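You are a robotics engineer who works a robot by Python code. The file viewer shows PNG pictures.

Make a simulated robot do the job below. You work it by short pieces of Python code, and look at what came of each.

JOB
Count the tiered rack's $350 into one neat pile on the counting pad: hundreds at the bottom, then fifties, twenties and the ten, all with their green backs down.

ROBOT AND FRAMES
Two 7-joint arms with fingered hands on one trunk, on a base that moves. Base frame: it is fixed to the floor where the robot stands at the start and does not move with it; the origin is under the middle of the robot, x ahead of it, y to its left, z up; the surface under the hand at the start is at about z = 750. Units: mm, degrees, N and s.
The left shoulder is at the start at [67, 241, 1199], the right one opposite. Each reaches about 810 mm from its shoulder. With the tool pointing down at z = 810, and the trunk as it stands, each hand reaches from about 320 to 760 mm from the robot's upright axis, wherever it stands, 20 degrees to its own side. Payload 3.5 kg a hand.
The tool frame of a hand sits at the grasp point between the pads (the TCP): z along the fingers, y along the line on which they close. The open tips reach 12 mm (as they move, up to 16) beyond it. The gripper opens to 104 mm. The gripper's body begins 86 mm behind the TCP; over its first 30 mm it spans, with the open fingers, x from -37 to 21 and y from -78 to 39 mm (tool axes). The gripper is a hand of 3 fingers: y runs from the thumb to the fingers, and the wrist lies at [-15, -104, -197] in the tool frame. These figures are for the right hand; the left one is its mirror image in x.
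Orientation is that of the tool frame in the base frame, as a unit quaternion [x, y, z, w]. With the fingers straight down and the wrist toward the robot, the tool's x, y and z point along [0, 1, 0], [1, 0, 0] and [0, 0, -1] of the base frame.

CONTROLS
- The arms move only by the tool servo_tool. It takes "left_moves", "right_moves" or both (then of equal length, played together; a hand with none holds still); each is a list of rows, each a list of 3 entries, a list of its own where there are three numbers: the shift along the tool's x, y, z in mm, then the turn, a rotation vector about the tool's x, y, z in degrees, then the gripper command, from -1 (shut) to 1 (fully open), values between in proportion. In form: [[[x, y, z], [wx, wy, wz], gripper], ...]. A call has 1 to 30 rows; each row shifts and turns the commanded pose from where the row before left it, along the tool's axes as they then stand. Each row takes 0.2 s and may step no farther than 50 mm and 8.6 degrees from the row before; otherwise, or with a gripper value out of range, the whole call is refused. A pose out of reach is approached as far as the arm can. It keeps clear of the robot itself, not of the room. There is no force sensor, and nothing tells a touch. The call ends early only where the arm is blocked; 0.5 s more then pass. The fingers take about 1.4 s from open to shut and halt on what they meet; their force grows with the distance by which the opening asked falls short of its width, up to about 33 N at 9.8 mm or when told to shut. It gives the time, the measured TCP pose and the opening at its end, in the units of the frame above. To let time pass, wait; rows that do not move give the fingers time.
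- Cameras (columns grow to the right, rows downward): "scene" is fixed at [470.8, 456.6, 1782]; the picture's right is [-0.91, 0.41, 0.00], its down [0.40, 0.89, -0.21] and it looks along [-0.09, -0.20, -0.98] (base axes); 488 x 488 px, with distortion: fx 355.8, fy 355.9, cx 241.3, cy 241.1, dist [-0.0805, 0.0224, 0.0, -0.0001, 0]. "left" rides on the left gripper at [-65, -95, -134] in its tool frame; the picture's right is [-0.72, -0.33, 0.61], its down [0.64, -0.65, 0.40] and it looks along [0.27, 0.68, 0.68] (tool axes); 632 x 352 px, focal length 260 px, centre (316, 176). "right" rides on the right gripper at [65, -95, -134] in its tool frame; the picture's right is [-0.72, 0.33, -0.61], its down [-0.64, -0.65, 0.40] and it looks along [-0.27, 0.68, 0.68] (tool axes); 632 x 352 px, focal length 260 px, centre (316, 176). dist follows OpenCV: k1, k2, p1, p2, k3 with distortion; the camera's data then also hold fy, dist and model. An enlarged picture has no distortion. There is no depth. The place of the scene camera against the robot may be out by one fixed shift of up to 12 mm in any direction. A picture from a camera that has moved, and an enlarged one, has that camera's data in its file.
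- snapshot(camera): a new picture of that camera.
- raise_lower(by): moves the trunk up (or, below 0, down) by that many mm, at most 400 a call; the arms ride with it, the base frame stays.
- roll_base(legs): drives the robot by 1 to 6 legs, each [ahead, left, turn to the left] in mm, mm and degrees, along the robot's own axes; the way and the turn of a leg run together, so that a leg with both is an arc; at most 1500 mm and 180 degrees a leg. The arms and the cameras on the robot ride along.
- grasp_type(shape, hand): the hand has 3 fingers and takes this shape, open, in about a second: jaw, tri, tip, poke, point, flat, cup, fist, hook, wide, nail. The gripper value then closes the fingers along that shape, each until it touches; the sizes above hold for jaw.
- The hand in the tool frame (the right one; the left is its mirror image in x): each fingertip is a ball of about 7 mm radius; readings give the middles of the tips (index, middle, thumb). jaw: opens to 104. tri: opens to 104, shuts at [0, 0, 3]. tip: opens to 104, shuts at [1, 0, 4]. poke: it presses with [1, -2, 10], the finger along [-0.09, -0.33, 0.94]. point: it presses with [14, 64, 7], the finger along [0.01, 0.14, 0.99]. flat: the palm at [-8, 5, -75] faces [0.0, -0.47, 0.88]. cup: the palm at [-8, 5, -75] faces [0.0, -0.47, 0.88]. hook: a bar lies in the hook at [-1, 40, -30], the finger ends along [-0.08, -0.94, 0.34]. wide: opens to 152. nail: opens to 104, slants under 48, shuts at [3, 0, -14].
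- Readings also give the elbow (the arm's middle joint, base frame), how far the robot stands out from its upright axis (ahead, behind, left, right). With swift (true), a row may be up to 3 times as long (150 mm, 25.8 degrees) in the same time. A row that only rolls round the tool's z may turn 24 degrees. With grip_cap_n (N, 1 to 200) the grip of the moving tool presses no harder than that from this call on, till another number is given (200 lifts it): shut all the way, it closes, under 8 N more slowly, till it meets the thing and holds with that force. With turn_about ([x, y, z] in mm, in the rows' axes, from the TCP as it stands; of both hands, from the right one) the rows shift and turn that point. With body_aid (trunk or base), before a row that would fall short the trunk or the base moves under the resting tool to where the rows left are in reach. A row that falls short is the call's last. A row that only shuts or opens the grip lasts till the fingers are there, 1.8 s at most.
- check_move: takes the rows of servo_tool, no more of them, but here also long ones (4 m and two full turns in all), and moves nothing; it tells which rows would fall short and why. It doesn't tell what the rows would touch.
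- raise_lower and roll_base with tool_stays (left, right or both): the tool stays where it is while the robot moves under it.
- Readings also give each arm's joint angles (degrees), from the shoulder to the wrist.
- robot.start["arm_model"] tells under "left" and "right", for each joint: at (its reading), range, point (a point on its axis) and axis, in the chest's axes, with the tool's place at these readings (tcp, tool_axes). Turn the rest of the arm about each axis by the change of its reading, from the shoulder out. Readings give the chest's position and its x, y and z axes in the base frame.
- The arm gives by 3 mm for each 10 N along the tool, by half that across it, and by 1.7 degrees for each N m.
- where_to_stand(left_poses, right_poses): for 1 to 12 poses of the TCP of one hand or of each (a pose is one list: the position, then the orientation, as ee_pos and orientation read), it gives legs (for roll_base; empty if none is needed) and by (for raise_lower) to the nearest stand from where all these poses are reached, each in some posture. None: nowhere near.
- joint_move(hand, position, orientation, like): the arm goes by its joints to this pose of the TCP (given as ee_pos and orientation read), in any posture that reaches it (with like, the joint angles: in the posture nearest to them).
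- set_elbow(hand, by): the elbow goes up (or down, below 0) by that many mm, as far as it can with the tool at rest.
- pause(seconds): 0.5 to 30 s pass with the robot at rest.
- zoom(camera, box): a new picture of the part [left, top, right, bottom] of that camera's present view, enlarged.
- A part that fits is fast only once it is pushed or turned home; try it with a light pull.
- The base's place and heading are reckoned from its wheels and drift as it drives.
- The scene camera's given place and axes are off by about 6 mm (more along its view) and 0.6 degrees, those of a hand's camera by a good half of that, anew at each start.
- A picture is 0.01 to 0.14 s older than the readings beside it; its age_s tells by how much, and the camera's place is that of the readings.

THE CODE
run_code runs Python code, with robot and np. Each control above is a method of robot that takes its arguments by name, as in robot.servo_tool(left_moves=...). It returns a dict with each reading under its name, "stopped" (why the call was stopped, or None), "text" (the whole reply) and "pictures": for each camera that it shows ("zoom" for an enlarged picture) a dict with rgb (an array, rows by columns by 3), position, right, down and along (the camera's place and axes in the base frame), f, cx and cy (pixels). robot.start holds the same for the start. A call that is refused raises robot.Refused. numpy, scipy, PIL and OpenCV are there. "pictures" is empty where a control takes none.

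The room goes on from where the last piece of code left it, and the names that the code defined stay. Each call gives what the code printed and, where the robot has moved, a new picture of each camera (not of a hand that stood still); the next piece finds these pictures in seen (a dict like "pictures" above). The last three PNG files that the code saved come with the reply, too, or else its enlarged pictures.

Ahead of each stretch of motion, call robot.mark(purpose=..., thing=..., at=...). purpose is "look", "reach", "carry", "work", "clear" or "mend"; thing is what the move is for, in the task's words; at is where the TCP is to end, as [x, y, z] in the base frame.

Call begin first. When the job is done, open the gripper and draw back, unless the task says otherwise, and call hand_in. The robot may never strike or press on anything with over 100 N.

Request:
begin()

```text
The code runs in /workdir/runs/start0.
time: 0.0
left_ee_pos: [315.2, 411.5, 1007.4]
left_orientation: [0.708, 0.706, -0.002, 0.001]
left_finger_gap: 103.7
left_shape: jaw
left_fingertips: [[-6.4, 57.7, 2.6], [11.4, 58.3, 4.2], [0.2, -59.4, 1.6]]
left_joint angles: [-19.9, 49.3, 54.6, 143.8, 68.2, -94.4, 17.4]
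left_elbow: [-3.3, 486.3, 1033.0]
right_ee_pos: [523.7, 53.7, 1092.6]
right_orientation: [0.707, 0.707, 0.0, 0.001]
right_finger_gap: 103.6
right_shape: jaw
right_fingertips: [[6.4, 58.4, 3.1], [-10.8, 58.9, 3.5], [-0.2, -59.3, 2.4]]
right_joint angles: [96.5, 1.7, -71.6, 87.5, 50.4, -101.8, 75.2]
right_elbow: [367.0, -221.8, 1201.8]
trunk travel left (down, up): [-296.0, 458.0]
robot x, y, heading: [-2.0, -3.4, -0.1]
stands out: [600.0, 240.0, 555.0, 302.0]
chest position: [47.2, 0.0, 1202.4]
chest axes: [[0.9914, 0.0, -0.1305], [0.0, 1.0, 0.0], [0.1305, 0.0, 0.9914]]
at 0 s; pictures: scene, right, left
```

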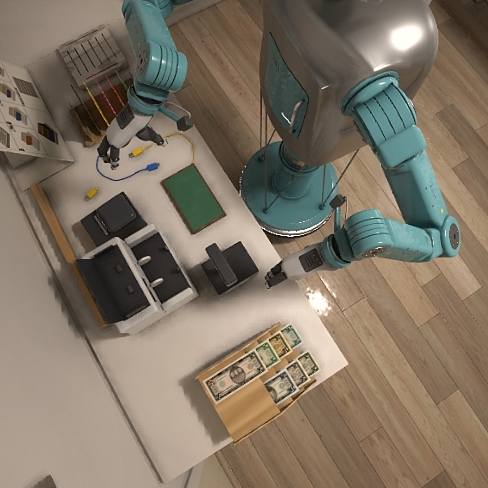

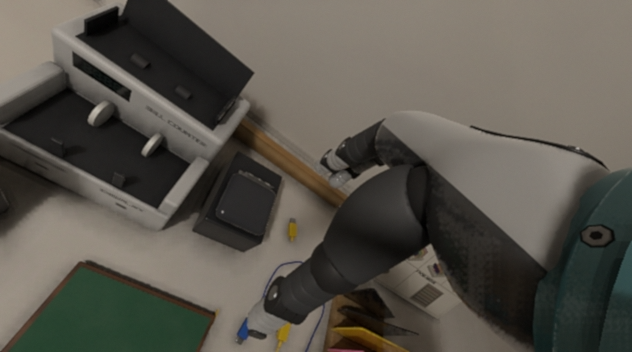

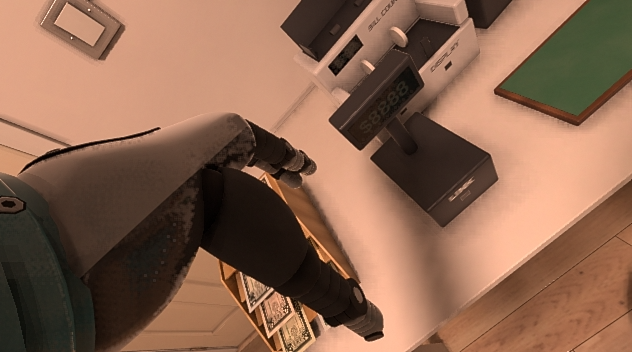

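```python
import numpy as np, cv2
from PIL import Image
print(robot.start.keys())
print(robot.start["arm_model"])
for k,v in robot.start["pictures"].items():
    print(k,{a:b for a,b in v.items() if a!='rgb'})
z=robot.zoom(camera="scene",box=[185,305,335,455])
print(z['text'])
print({a:b for a,b in z['pictures']['zoom'].items() if a!='rgb'}, z['pictures']['zoom']['rgb'].shape)
z1=z['pictures']['zoom']
z2=robot.zoom(camera="scene",box=[140,140,290,290])['pictures']['zoom']
```

```text
dict_keys(['stopped', 'text', 'time', 'left_ee_pos', 'left_orientation', 'left_finger_gap', 'left_shape', 'left_fingertips', 'left_joint angles', 'left_elbow', 'right_ee_pos', 'right_orientation', 'right_finger_gap', 'right_shape', 'right_fingertips', 'right_joint angles', 'right_elbow', 'trunk travel left (down, up)', 'robot x, y, heading', 'stands out', 'chest position', 'chest axes', 'pictures', 'arm_model'])
{'left': {'at': [-19.89, 49.26, 54.56, 143.81, 68.19, -94.43, 17.38], 'range': [[-66.0, 170.0], [-23.0, 147.0], [-147.0, 147.0], [2.0, 144.0], [-164.0, 164.0], [-115.0, 115.0], [-172.0, 172.0]], 'point': [[20.0, 173.5, 0.0], [20.0, 240.5, 0.0], [-0.1, 309.1, -55.5], [-25.3, 484.3, -174.1], [44.2, 483.0, -111.3], [162.5, 426.7, 25.3], [201.0, 426.5, -14.0]], 'axis': [[0.0, -1.0, 0.0], [0.9403, 0.0, -0.3403], [0.2221, -0.7576, 0.6137], [0.6167, -0.3784, -0.6903], [-0.6251, 0.2975, -0.7216], [-0.2151, -0.9544, -0.2071], [-0.6997, 0.0027, 0.7144]], 'slides': [False, False, False, False, False, False, False], 'tcp': [291.5, 411.0, -156.8], 'tool_axes': [[0.0018, 1.0, -0.002], [0.9917, -0.0015, 0.1288], [0.1288, -0.0022, -0.9917]]}, 'right': {'at': [96.54, 1.72, -71.58, 87.52, 50.39, -101.84, 75.16], 'range': [[-66.0, 170.0], [-23.0, 147.0], [-147.0, 147.0], [2.0, 144.0], [-164.0, 164.0],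 [-115.0, 115.0], [-172.0, 172.0]], 'point': [[20.0, -173.5, 0.0], [20.0, -240.5, 0.0], [109.9, -243.2, 10.3], [319.3, -222.3, 43.4], [350.9, -140.1, 75.0], [357.6, 39.0, 135.9], [396.2, 39.0, 96.6]], 'axis': [[0.0, -1.0, 0.0], [0.1139, 0.0, -0.9935], [0.993, -0.0301, 0.1138], [-0.1175, -0.3158, 0.9415], [0.0353, 0.9462, 0.3217], [0.6896, -0.256, 0.6774], [0.7007, -0.0004, -0.7135]], 'slides': [False, False, False, False, False, False, False], 'tcp': [486.9, 54.0, -46.1], 'tool_axes': [[0.0003, 1.0, -0.0003], [0.9915, -0.0002, 0.1302], [0.1302, -0.0004, -0.9915]]}}
scene {'position': array([ 470.8,  456.6, 1782. ]), 'right': array([-0.9116,  0.411 ,  0.    ]), 'down': array([ 0.4014,  0.8904, -0.2145]), 'along': array([-0.0882, -0.1955, -0.9767]), 'f': 355.8, 'cx': 241.3, 'cy': 241.1, 'fy': 355.9, 'dist': array([-0.0805,  0.0224,  0.    , -0.0001,  0.    ]), 'model': 'radial', 'age_s': 0.117}
right {'position': array([ 429.2,  119.5, 1226.2]), 'right': array([ 0.3267, -0.7198,  0.6125]), 'down': array([-0.6531, -0.6403, -0.4042]), 'along': array([ 0.6831, -0.268 , -0.6794]), 'f': 259.9, 'cx': 316.0, 'cy': 176.0, 'age_s': 0.121}
left {'position': array([ 221.2,  347.2, 1143.9]), 'right': array([-0.3278, -0.7198, -0.6119]), 'down': array([-0.6527,  0.6409, -0.4041]), 'along': array([ 0.6831,  0.267 , -0.6799]), 'f': 259.9, 'cx': 316.0, 'cy': 176.0, 'age_s': 0.13}
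3.11 times; it has an f, cx and cy of its own
{'position': array([ 470.8,  456.6, 1782. ]), 'right': array([-0.9116,  0.411 ,  0.    ]), 'down': array([ 0.4014,  0.8904, -0.2145]), 'along': array([-0.0882, -0.1955, -0.9767]), 'f': 1106.9, 'cx': 183.5, 'cy': -199.4, 'age_s': 0.117} (488, 488, 3)
at 0 s; pictures: 002_zoom.png, 003_zoom.png
```

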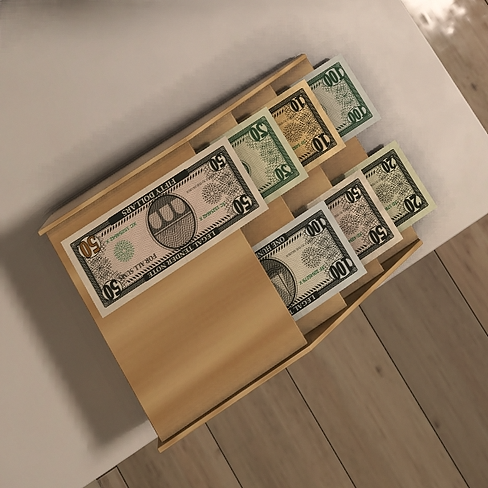

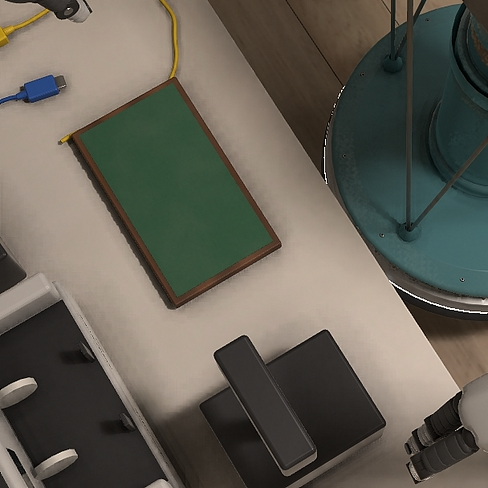

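```python
za=robot.zoom(camera="scene",box=[245,315,325,395])['pictures']['zoom']
zb=robot.zoom(camera="scene",box=[190,340,280,430])['pictures']['zoom']
zc=robot.zoom(camera="left",box=[200,200,352,352])['pictures']['zoom']
Image.fromarray(za['rgb']).resize((976,976),Image.LANCZOS).save('a.png')
Image.fromarray(zb['rgb']).resize((976,976),Image.LANCZOS).save('b.png')
Image.fromarray(zc['rgb']).resize((zc['rgb'].shape[1]*2,zc['rgb'].shape[0]*2),Image.LANCZOS).save('c.png')
```

```text
at 0 s; pictures: a.png, b.png, c.png
```

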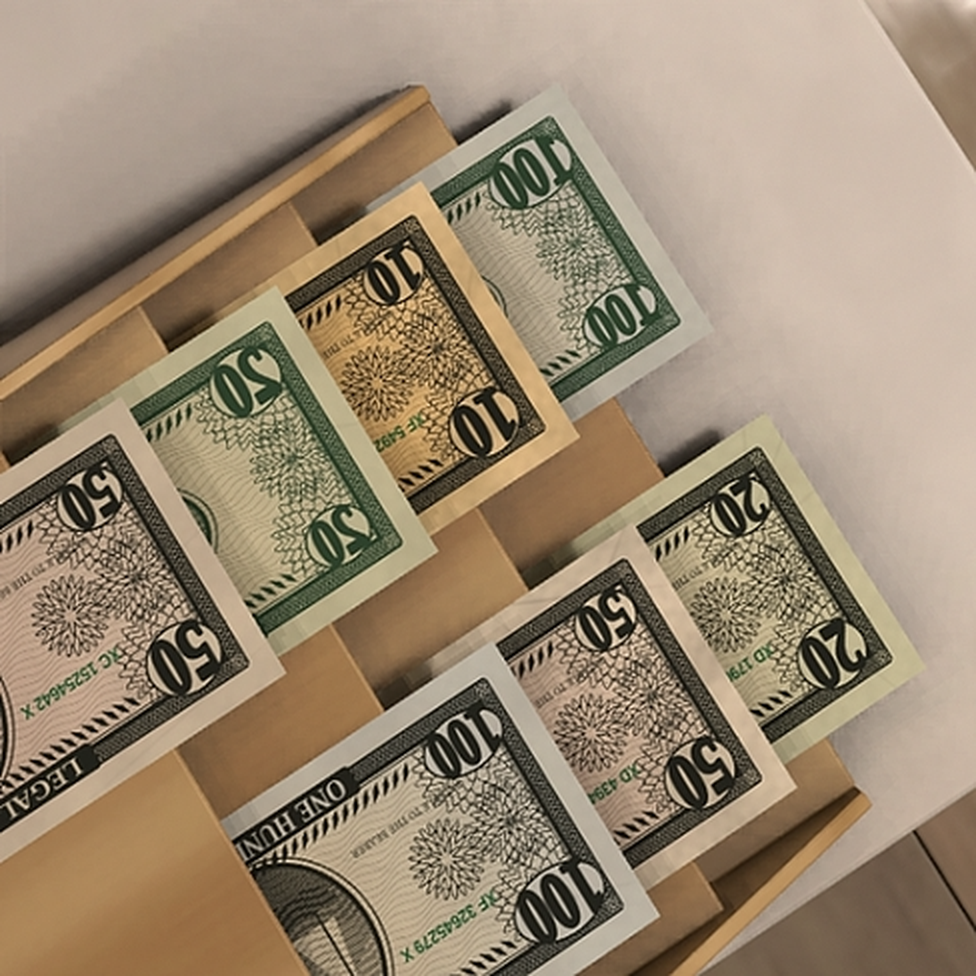

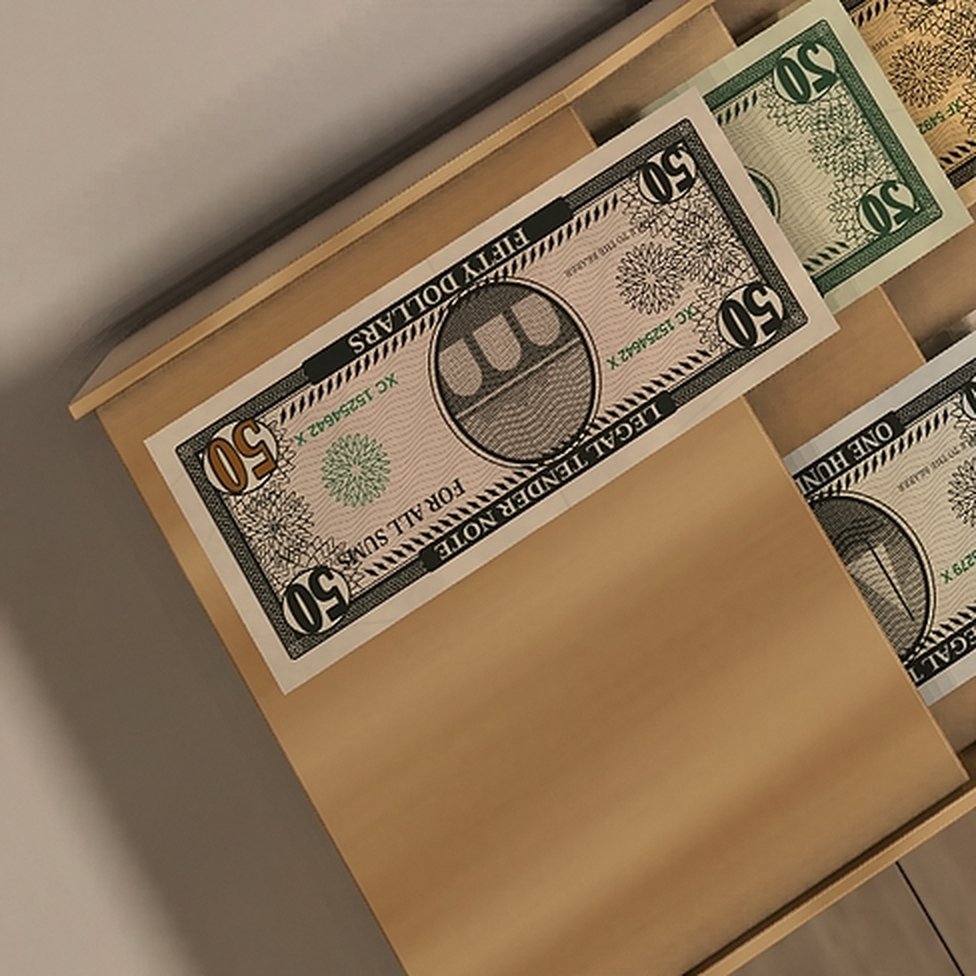

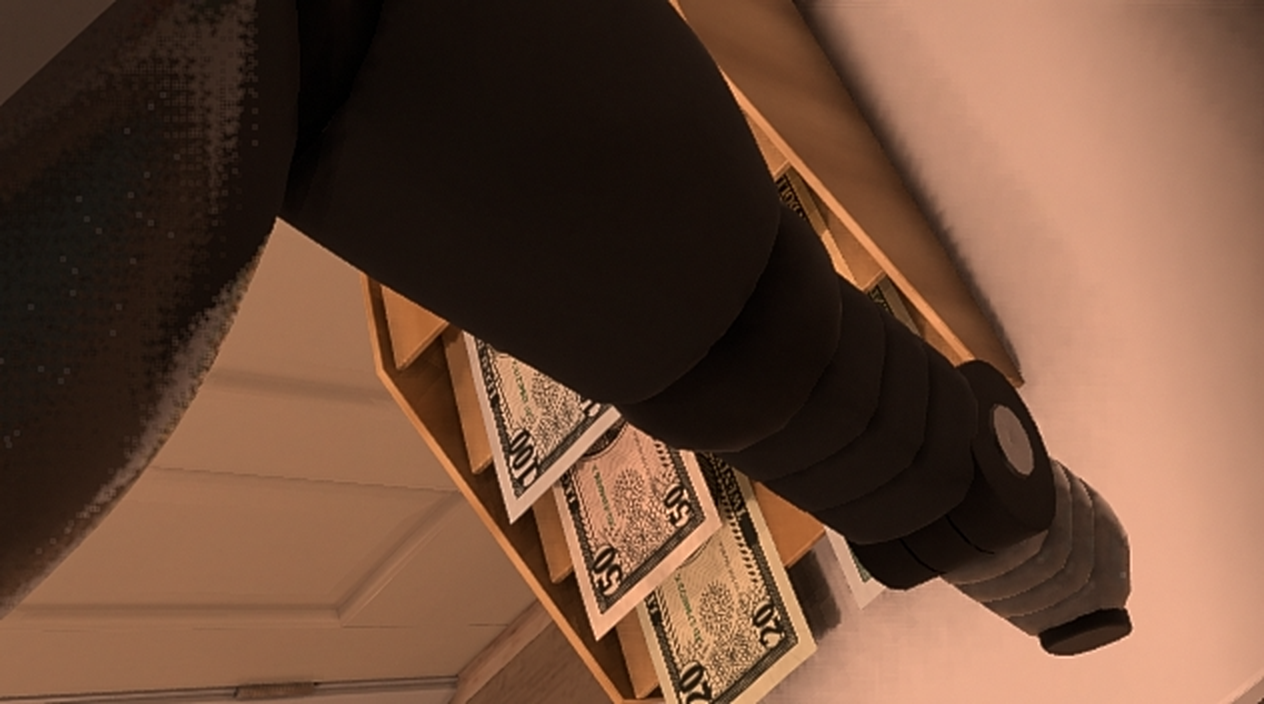

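```python
from scipy.spatial.transform import Rotation as R
np.set_printoptions(precision=1,suppress=True,linewidth=160)
def ray(c,u,v,s=1):
    u=(u+0.5)/s-0.5; v=(v+0.5)/s-0.5
    x=(u-c['cx'])/c['f']; y=(v-c['cy'])/c.get('fy',c['f'])
    if 'dist' in c:
        p=cv2.undistortPoints(np.array([[[x,y]]],float),np.eye(3),np.array(c['dist']))[0,0]; x,y=p
    d=np.array(c['along'])+x*np.array(c['right'])+y*np.array(c['down'])
    return np.array(c['position'],float),d/np.linalg.norm(d)
def onz(c,u,v,z,s=1):
    o,d=ray(c,u,v,s); return o+d*(z-o[2])/d[2]
def tri(*rays):
    A=np.zeros((3,3));b=np.zeros(3)
    for o,d in rays:
        M=np.eye(3)-np.outer(d,d);A+=M;b+=M@o
    p=np.linalg.solve(A,b)
    return p,[round(float(np.linalg.norm(np.cross(p-o,d))),1) for o,d in rays]
def proj(c,p,s=1):
    q=np.array(p,float)-c['position']
    x=q@c['right']/(q@c['along']);y=q@c['down']/(q@c['along'])
    if 'dist' in c:
        r2=x*x+y*y;k=1+c['dist'][0]*r2+c['dist'][1]*r2*r2;x*=k;y*=k
    return (np.array([x*c['f']+c['cx'],y*c.get('fy',c['f'])+c['cy']])+0.5)*s-0.5
print(zc['rgb'].shape)
print('B100 outer',tri(ray(za,660,917,2),ray(zc,511,522,2)))
print('B50 outer',tri(ray(za,795,785,2),ray(zc,598,639,2)))
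print('B50 inner',tri(ray(za,634,523,2),ray(zc,722,525,2)))
print('B20 inner',tri(ray(za,765,415,2),ray(zc,816,650,2)))
print('A100 inner',tri(ray(za,714,329,2),ray(zc,860,607,2)))
print('rack corner R',tri(ray(za,420,87,2),ray(zc,1022,382,2)))
print('top shelf left corner',tri(ray(zb,966,780,2),ray(zc,400,368,2)))
print('shelf2 left corner',tri(ray(za,722,910,2),ray(zc,556,581,2)))
for u,v in [(70,133),(177,77),(282,245),(175,305)]:
    print(onz(z2,u,v,758))
for u,v in [(143,439),(696,86),(838,327),(284,694)]:
    print(onz(zb,u,v,900,2))
S=robot.start['pictures']
for u,v in [(347,364),(163,483),(265,245),(100,375)]:
    print('table',onz(S['scene'],u,v,750))
```

```text
(352, 632, 3)
B100 outer (array([406.9, 685. , 825.2]), [3.5, 3.5])
B50 outer (array([365.5, 679.1, 799.5]), [4.1, 4.1])
B50 inner (array([373.4, 615.7, 797.6]), [4.1, 4.1])
B20 inner (array([332.4, 611. , 772.9]), [4.8, 4.8])
A100 inner (array([335.2, 588.8, 774.1]), [4.4, 4.4])
rack corner R (array([372.5, 512.9, 750.7]), [3.6, 3.6])
top shelf left corner (array([474.9, 706. , 849.5]), [3.2, 3.2])
shelf2 left corner (array([392. , 695.7, 798.2]), [3.6, 3.6])
[525.1 -24.4 758. ]
[410.3 -35.5 758. ]
[385.9 160.  758. ]
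[498.8 172.1 758. ]
[614.6 550.7 900. ]
[469.7 532.6 900. ]
[462.3 593.2 900. ]
[606.9 612.5 900. ]
table [252.4 693.2 750. ]
table [840. 767. 750.]
table [318.4 289.7 750. ]
table [896.4 437.4 750. ]
at 0 s; pictures: none, as the robot has not moved
```

```python
def save(c,name,s=2):
    im=Image.fromarray(c['rgb']); im.resize((int(im.width*s),int(im.height*s)),Image.LANCZOS).save(name)
zd=robot.zoom(camera="scene",box=[190,215,340,365])['pictures']['zoom']
ze=robot.zoom(camera="left",box=[310,0,632,240])['pictures']['zoom']
zf=robot.zoom(camera="scene",box=[90,70,200,180])['pictures']['zoom']
save(zd,'a.png');save(ze,'b.png');save(zf,'c.png')
```

```text
at 0 s; pictures: a.png, b.png, c.png
```

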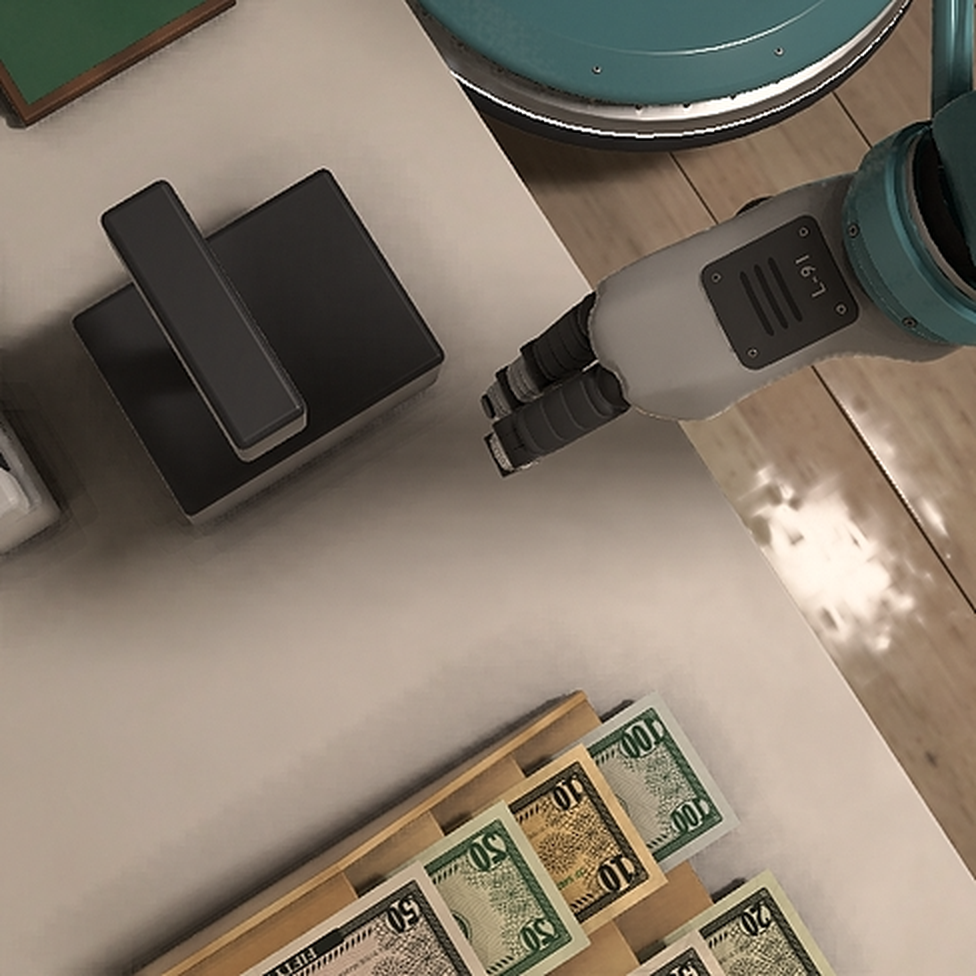

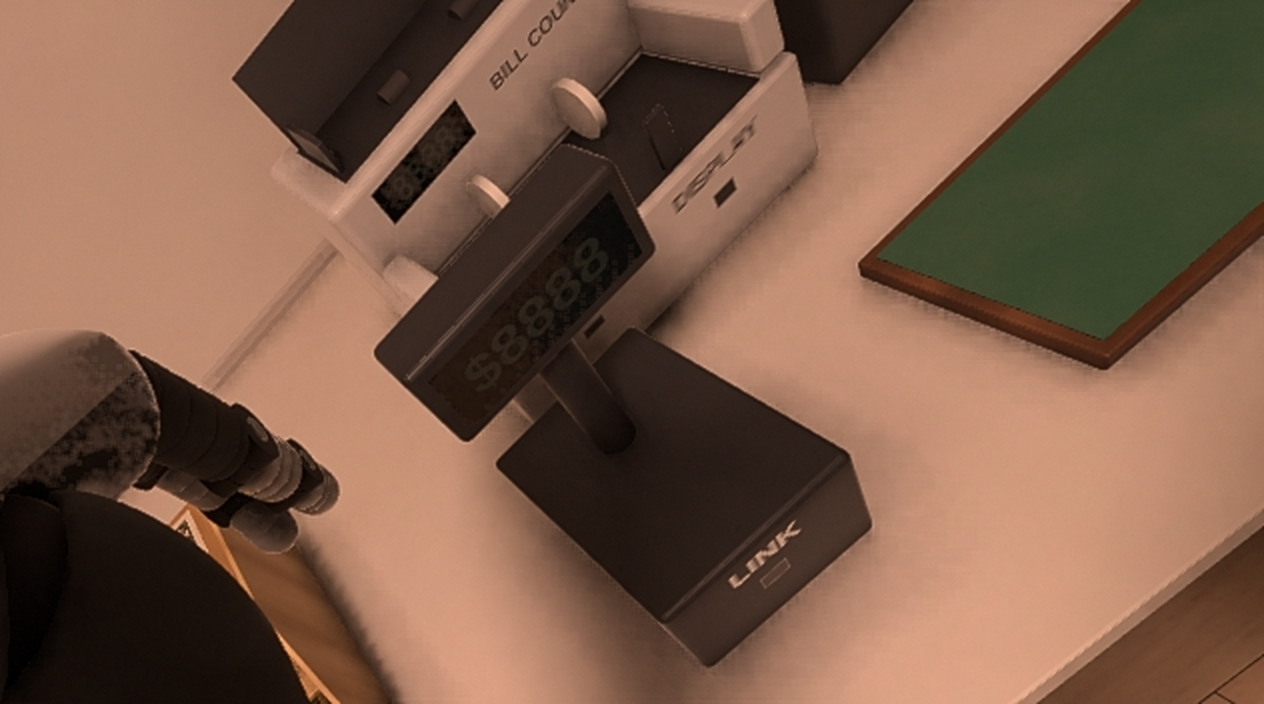

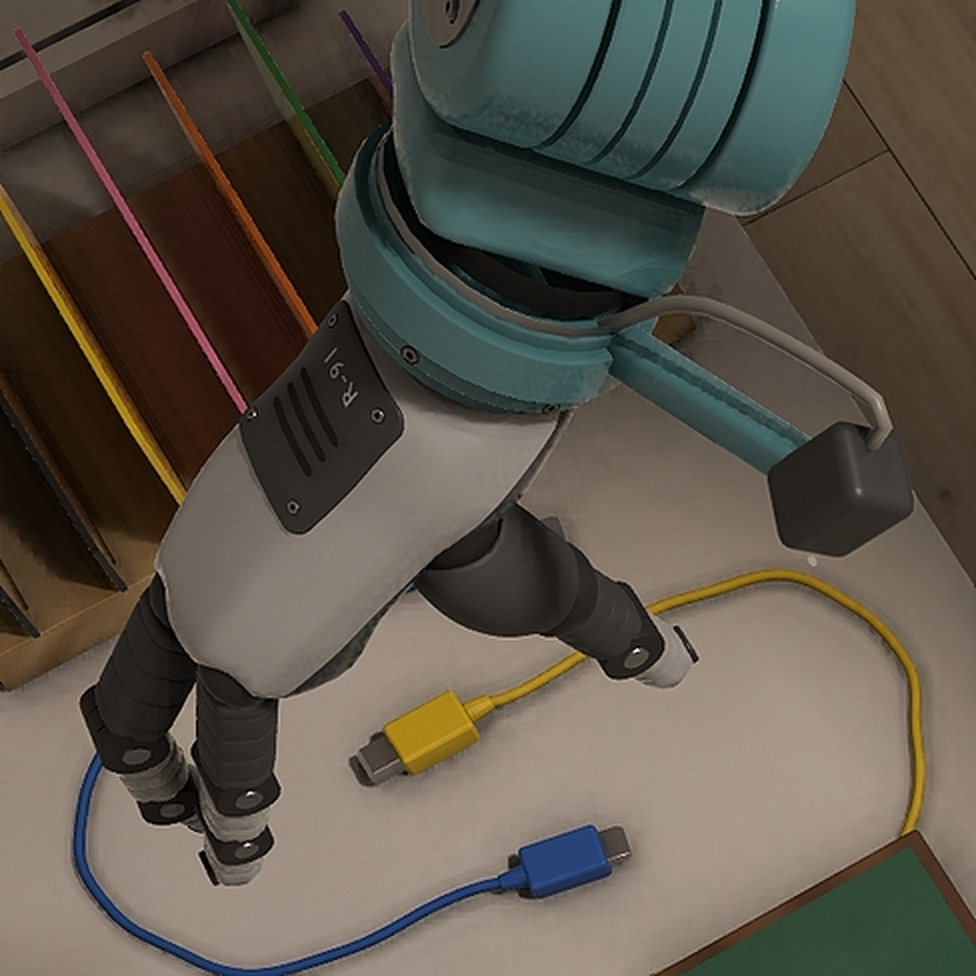

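```python
zg=robot.zoom(camera="right",box=[0,220,240,352])['pictures']['zoom']
save(zg,'a.png')
print('base front right top',tri(ray(zd,327,170,2),ray(ze,849,452,2)))
print('base front left top',tri(ray(zd,443,358,2),ray(ze,665,620,2)))
print('base back left top',tri(ray(zd,187,515,2),ray(ze,497,463,2)))
print('base back right top',tri(ray(zd,72,318,2),ray(ze,632,326,2)))
print('panel top front right',tri(ray(zd,165,180,2),ray(ze,612,160,2)))
print('panel top front left',tri(ray(zd,303,412,2),ray(ze,405,385,2)))
print('panel top back left',tri(ray(zd,240,450,2),ray(ze,374,352,2)))
print('pad front left',tri(ray(z2,282,244),ray(ze,1108,352,2)))
print('pad back left',tri(ray(z2,175,305),ray(ze,860,262,2)))
print('pad front left bottom',onz(ze,1105,369,750,2))
print('pad back right',tri(ray(z2,70,133),ray(S['right'],215,312)))
print('pad back left',tri(ray(z2,175,305),ray(S['right'],82,261)))
print('table edge',onz(ze,1264,510,750,2),onz(ze,1012,703,750,2))
```

```text
base front right top (array([385.6, 261.3, 809.2]), [0.2, 0.2])
base front left top (array([373.6, 359.6, 810.7]), [2.7, 2.7])
base back left top (array([500.1, 375.3, 815.5]), [2.0, 2.0])
base back right top (array([512.1, 277.2, 814.5]), [0.7, 0.7])
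panel top front right (array([454.6, 268.9, 953.2]), [0.0, 0.0])
panel top front left (array([442.5, 371.2, 952.9]), [2.7, 2.7])
panel top back left (array([469.1, 373.9, 953.7]), [2.1, 2.1])
pad front left (array([383.6, 153.3, 746.5]), [2.6, 2.6])
pad back left (array([498.7, 168.1, 748.5]), [1.4, 1.4])
pad front left bottom [376.3 159.  750. ]
pad back right (array([520.2, -14.6, 770.7]), [5.5, 5.5])
pad back left (array([493.5, 175.9, 766.4]), [5.2, 5.2])
table edge [301.8 177.1 750. ] [290.9 283.6 750. ]
at 0 s; pictures: a.png
```

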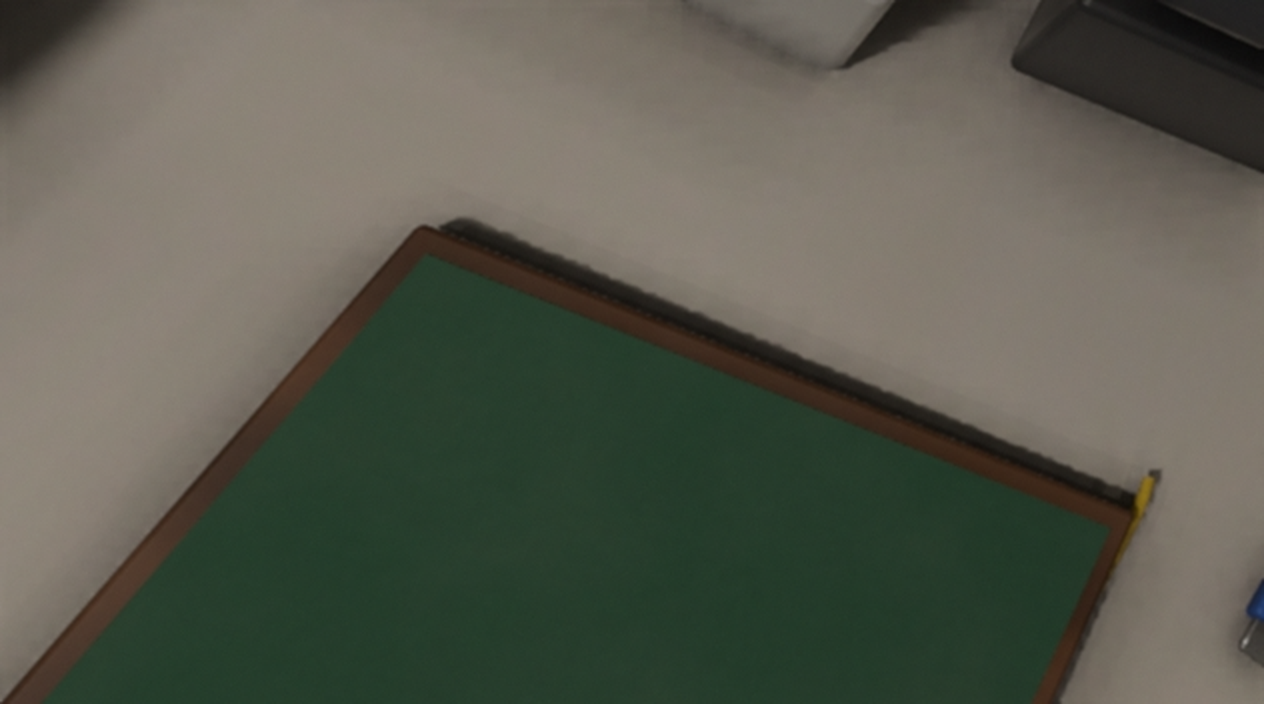

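```python
ends={'A1':((558,85),(714,329)),'A2':((421,181),(579,437)),'A3':((277,286),(438,552)),'A4':((120,399),(284,672)),
'B1':((765,415),(925,667)),'B2':((634,523),(795,785)),'B3':((497,643),(660,917))}
for k,(a,b) in ends.items():
    z=773+26*(int(k[1])-1)
    pa=onz(za,*a,z,2);pb=onz(za,*b,z,2);d=pb-pa
    print(k,(pa+pb)/2,round(np.linalg.norm(d),1),round(np.degrees(np.arctan2(-d[0],d[1])),1))
print('shelf1 edge',onz(za,620,402,773,2),onz(za,662,472,773,2),onz(za,457,147,773,2))
print('shelf2 edge',onz(za,480,515,799,2),onz(za,522,585,799,2))
print('shelf3 edge',onz(za,333,630,825,2),onz(za,377,700,825,2))
print('shelf4 edge',onz(za,178,752,851,2),onz(za,300,970,851,2))

AM=robot.start['arm_model']['left']
def chestT(r):
    T=np.eye(4);T[:3,:3]=np.array(r['chest axes']).T;T[:3,3]=r['chest position'];return T
def fk(q,C,allp=False):
    T=np.eye(4);pts=[]
    for i in range(7):
        p=np.array(AM['point'][i]);a=np.array(AM['axis'][i]);a=a/np.linalg.norm(a)
        pts.append((C@T@np.r_[p,1])[:3])
        M=np.eye(4);M[:3,:3]=R.from_rotvec(a*np.radians(q[i]-AM['at'][i])).as_matrix();M[:3,3]=p-M[:3,:3]@p
        T=T@M
    E=np.eye(4);E[:3,:3]=R.from_matrix(np.array(AM['tool_axes']).T).as_matrix();E[:3,3]=AM['tcp']
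    W=C@T@E
    return (W,np.array(pts)) if allp else W
C0=chestT(robot.start)
W,pts=fk(AM['at'],C0,True);print(W[:3,3]);print(pts)
print('in tool',(pts-W[:3,3])@W[:3,:3])
def ori(yaw,pitch,thumb_up=True):
    y,p=np.radians([yaw,pitch]);h=np.array([np.cos(y),np.sin(y),0]);up=np.array([0,0,1.])
    z=h*np.cos(p)-up*np.sin(p);n=h*np.sin(p)+up*np.cos(p)
    yy=-n if thumb_up else n
    return R.from_matrix(np.c_[np.cross(yy,z),yy,z])
from scipy.optimize import least_squares
lo,hi=np.array(AM['range']).T
def ik(p,Rm,q0,C,w=0.02):
    def f(q):
        W=fk(q,C);return np.r_[W[:3,3]-p,np.degrees((R.from_matrix(W[:3,:3])*Rm.inv()).as_rotvec())*3,w*(q-q0)]
    s=least_squares(f,np.clip(q0,lo+.1,hi-.1),bounds=(lo,hi));return s.x,np.linalg.norm(s.fun[:6])
q0=np.array(AM['at'])
for name,p,Rm in [('A1 flip',[350,558,778],ori(7,45,False)),('A1 flip pulled',[215,540,800],ori(7,45,False)),('A3 flip',[430,568,830],ori(7,45,False)),
  ('lay',[434,130,775],ori(-83,45)),('B3',[425,655,828],ori(7,35)),('B1',[340,645,777],ori(7,35)),('B1 pulled',[205,630,800],ori(7,35)),('A4',[470,572,853],ori(7,35))]:
    q,e=ik(np.array(p,float),Rm,q0 if 'flip' in name or name=='lay' else ql,C0)
    if name=='lay':ql=q
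    W,pts=fk(q,C0,True);print(name,q,round(e,1),'elbow',pts[3],'w5',pts[5],'w6',pts[6])
```

```text
A1 [342.9 554.  773. ] 64.9 7.8
A2 [384.  558.8 799. ] 65.3 7.2
A3 [424.7 564.2 825. ] 65.3 7.2
A4 [466.  569.1 851. ] 64.6 7.4
B1 [332.  640.1 773. ] 64.7 7.6
B2 [372.8 644.8 799. ] 64.5 7.1
B3 [413.4 650.7 825. ] 64.6 6.7
shelf1 edge [365.5 591.7 773. ] [363.5 609.5 773. ] [374.9 524.8 773. ]
shelf2 edge [407.3 597.1 799. ] [405.3 614.3 799. ]
shelf3 edge [448.3 601.7 825. ] [445.8 618.5 825. ]
shelf4 edge [488.8 606.3 851. ] [483.7 655.3 851. ]
[ 315.7  411.  1008.9]
[[  67.   173.5 1199.8]
 [  67.   240.5 1199.8]
 [  39.9  309.1 1147.4]
 [  -0.6  484.3 1033.1]
 [  76.5  483.  1086.3]
 [ 211.6  426.7 1206.3]
 [ 244.6  426.5 1162.3]]
in tool [[-238.3 -248.7 -189.9]
 [-171.3 -248.8 -190.1]
 [-102.6 -275.9 -137.8]
 [  72.8 -316.5  -23.8]
 [  71.5 -239.5  -77.1]
 [  15.1 -104.5 -197.2]
 [  15.1  -71.4 -153.3]]
A1 flip [  2.9   3.5  71.1  82.3  89.4 -64.1 -92.7] 0.0 elbow [ 52.5 286.  900.6] w5 [136.4 546.9 843.6] w6 [190.5 553.6 836. ]
A1 flip pulled [ -5.8  -3.3  87.5  91.5  95.5 -80.8 -91.1] 0.0 elbow [ -1.6 251.8 904.9] w5 [  1.4 528.9 865.6] w6 [ 55.5 535.6 858. ]
A3 flip [  5.6  10.   58.4  86.   83.9 -52.5 -79.2] 0.0 elbow [ 72.5 317.1 906.7] w5 [216.4 556.9 895.6] w6 [270.5 563.6 888. ]
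lay [  16.6   -9.6   -0.5  103.    -1.6 -111.    98.4] 0.0 elbow [142.2 190.1 910.6] w5 [411.  193.3 988.3] w6 [412.  185.7 933.9]
B3 [ 31.6  25.4  55.   74.4   7.9 -97.1 129.6] 0.0 elbow [189.  391.  966.8] w5 [ 325.9  627.7 1026.7] w6 [342.8 629.7 974.4]
B1 [ 18.6  19.1  65.   83.3  13.3 -95.7 122.8] 0.0 elbow [132.1 363.7 930.8] w5 [240.9 617.7 975.7] w6 [257.8 619.7 923.4]
B1 pulled [   6.6   13.6   82.1  100.3   21.2 -107.7  112.4] 0.0 elbow [ 66.2 339.1 913.3] w5 [105.9 602.7 998.7] w6 [122.8 604.7 946.4]
A4 [  35.    13.7   49.    88.8    0.1 -103.8  136.3] 0.0 elbow [216.8 332.8 953.1] w5 [ 370.9  544.7 1051.7] w6 [387.8 546.7 999.4]
at 0 s; pictures: none, as the robot has not moved
```

```python
from scipy.spatial.transform import Slerp, RotationSpline
from scipy.interpolate import PchipInterpolator
last=robot.start
def cur():
    return np.array(last['left_ee_pos'],float),R.from_quat(last['left_orientation'])
def gcmd(gap): return float(np.clip(gap/52.-1,-1,1))
def rows_from(poses,p0=None,R0=None):
    if p0 is None: p0,R0=cur()
    rows=[]
    for p,Rm,g in poses:
        s=R0.inv().apply(np.array(p,float)-p0);w=np.degrees((R0.inv()*Rm).as_rotvec())
        rows.append([[float(x) for x in s],[float(x) for x in w],float(g)]);p0=np.array(p,float);R0=Rm
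    return rows
def path(wps,g0,step=35,astep=7,ease=True,start=None,n=None):
    """wps: (pos,rot,gripcmd); smooth path from the present pose"""
    p0,R0=start or cur()
    P=np.array([p0]+[w[0] for w in wps],float);Rs=R.concatenate([R0]+[w[1] for w in wps]);G=np.array([g0]+[w[2] for w in wps])
    d=[max(np.linalg.norm(P[i+1]-P[i])/step,np.degrees((Rs[i].inv()*Rs[i+1]).magnitude())/astep,1e-3) for i in range(len(wps))]
    t=np.r_[0,np.cumsum(d)];fp=PchipInterpolator(t,P);fr=Slerp(t,Rs)
    if n is None: n=int(np.ceil(t[-1]))+(1 if ease else 0)
    wgt=np.ones(n)
    if ease and n>=3: wgt[0]=wgt[-1]=0.5
    ts=np.minimum(np.cumsum(wgt)/wgt.sum()*t[-1],t[-1])
    return [(fp(x),fr(x),float(np.interp(x,t,G))) for x in ts]
def show(r):
    p=np.array(r['left_ee_pos']);M=R.from_quat(r['left_orientation']).as_matrix()
    print('t',r['time'],'stopped',r['stopped'],'pos',p,'pitch %.1f yaw %.1f xz %.1f'%(np.degrees(np.arcsin(-M[2,2])),np.degrees(np.arctan2(M[1,2],M[0,2])),np.degrees(np.arcsin(M[2,0]))),'gap',r['left_finger_gap'])
    print(' q',r['left_joint angles'],'elbow',r['left_elbow'],'tips',r['left_fingertips'],'chest',r['chest position'])
def run(poses,**kw):
    global last
    rows=rows_from(poses)
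    for i in range(0,len(rows),30):
        last=robot.servo_tool(left_moves=rows[i:i+30],**kw)
        if last['stopped']: print(last['text']);break
    show(last);return last
def check(poses,start=None):
    rows=rows_from(poses,*(start or (None,None)));print(len(rows),robot.check_move(left_moves=rows[:30])['text'])
RY=7.2
U=np.array([np.cos(np.radians(RY)),np.sin(np.radians(RY)),0]);V=np.array([-U[1],U[0],0]);Z=np.array([0,0,1.])
eA1=np.array([338,556,773.])
w1=eA1-U*55+Z*75
ps=path([(w1,ori(RY,50,False),gcmd(20))],1.0)
check(ps+[(eA1+U*10,ori(RY,40,False),gcmd(20)),(eA1-U*125+Z*20,ori(RY,40,False),gcmd(20))])
```

```text
10 every row is in reach
left fingertips at the last pose, as now bent (base frame): [[254.0, 539.0, 837.0], [253.0, 556.0, 837.0], [178.0, 536.0, 748.0]]
at 0 s; pictures: scene
```

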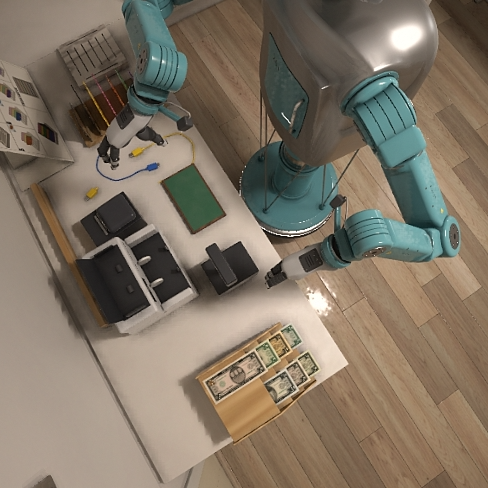

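```python
robot.mark(purpose="reach",thing="hundred on the lowest tier",at=[float(x) for x in eA1+U*10])
r=run(ps)
P1=r['pictures']; print(P1.keys()); r1=r
```

```text
t 2.1 stopped None pos [283.5 547.8 849.8] pitch 49.8 yaw 7.0 xz -0.1 gap 20.6
 q [-20.8, 5.5, 63.8, 104.8, 97.2, -53.2, -73.0] elbow [-60.7, 293.0, 931.5] tips [[-6.2, 14.0, 3.6], [11.2, 16.2, 3.3], [-1.1, -13.9, 1.9]] chest [47.0, 0.0, 1202.9]
dict_keys([])
at 2 s; pictures: scene, left
```

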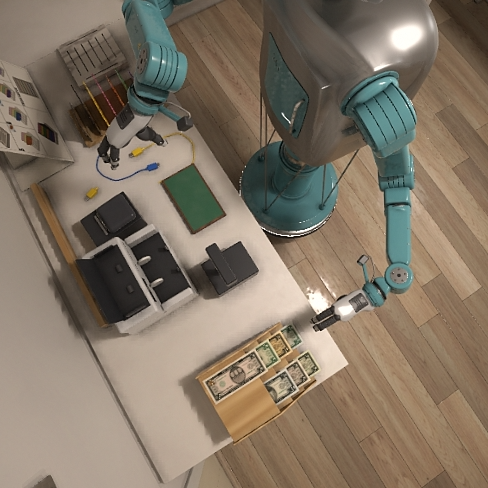

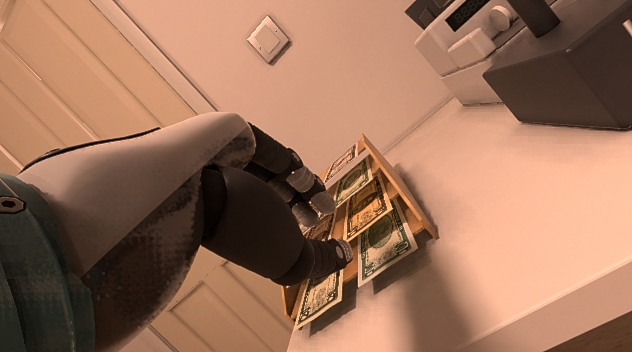

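```python
L1=seen['left'];S1=seen['scene']
h1=robot.zoom(camera="left",box=[250,160,460,277])['pictures']['zoom']
h1b=robot.zoom(camera="left",box=[250,225,460,342])['pictures']['zoom']
s1=robot.zoom(camera="scene",box=[275,265,385,375])['pictures']['zoom']
save(h1,'a.png');save(h1b,'b.png');save(s1,'c.png')
def tips(r):
    p=np.array(r['left_ee_pos']);Rm=R.from_quat(r['left_orientation']);return p+Rm.apply(np.array(r['left_fingertips']))
for t in tips(r1): print(t,proj(h1,t,2),proj(s1,t,2))
print({a:b for a,b in h1.items() if a!='rgb'})
```

```text
[297.2 543.3 856.1] [448.7 282.3] [367.3 494.5]
[296.5 560.7 857.7] [336.2 356.2] [397.5 549.2]
[274.3 545.5 839.4] [497.2 501.7] [426.9 469. ]
{'position': array([134.4, 463.9, 890.2]), 'right': array([ 0.2, -0.7, -0.7]), 'down': array([-0.3,  0.6, -0.7]), 'along': array([ 0.9,  0.4, -0.1]), 'f': 782.0, 'cx': 198.7, 'cy': 48.1, 'age_s': 0.114}
at 2 s; pictures: a.png, b.png, c.png
```

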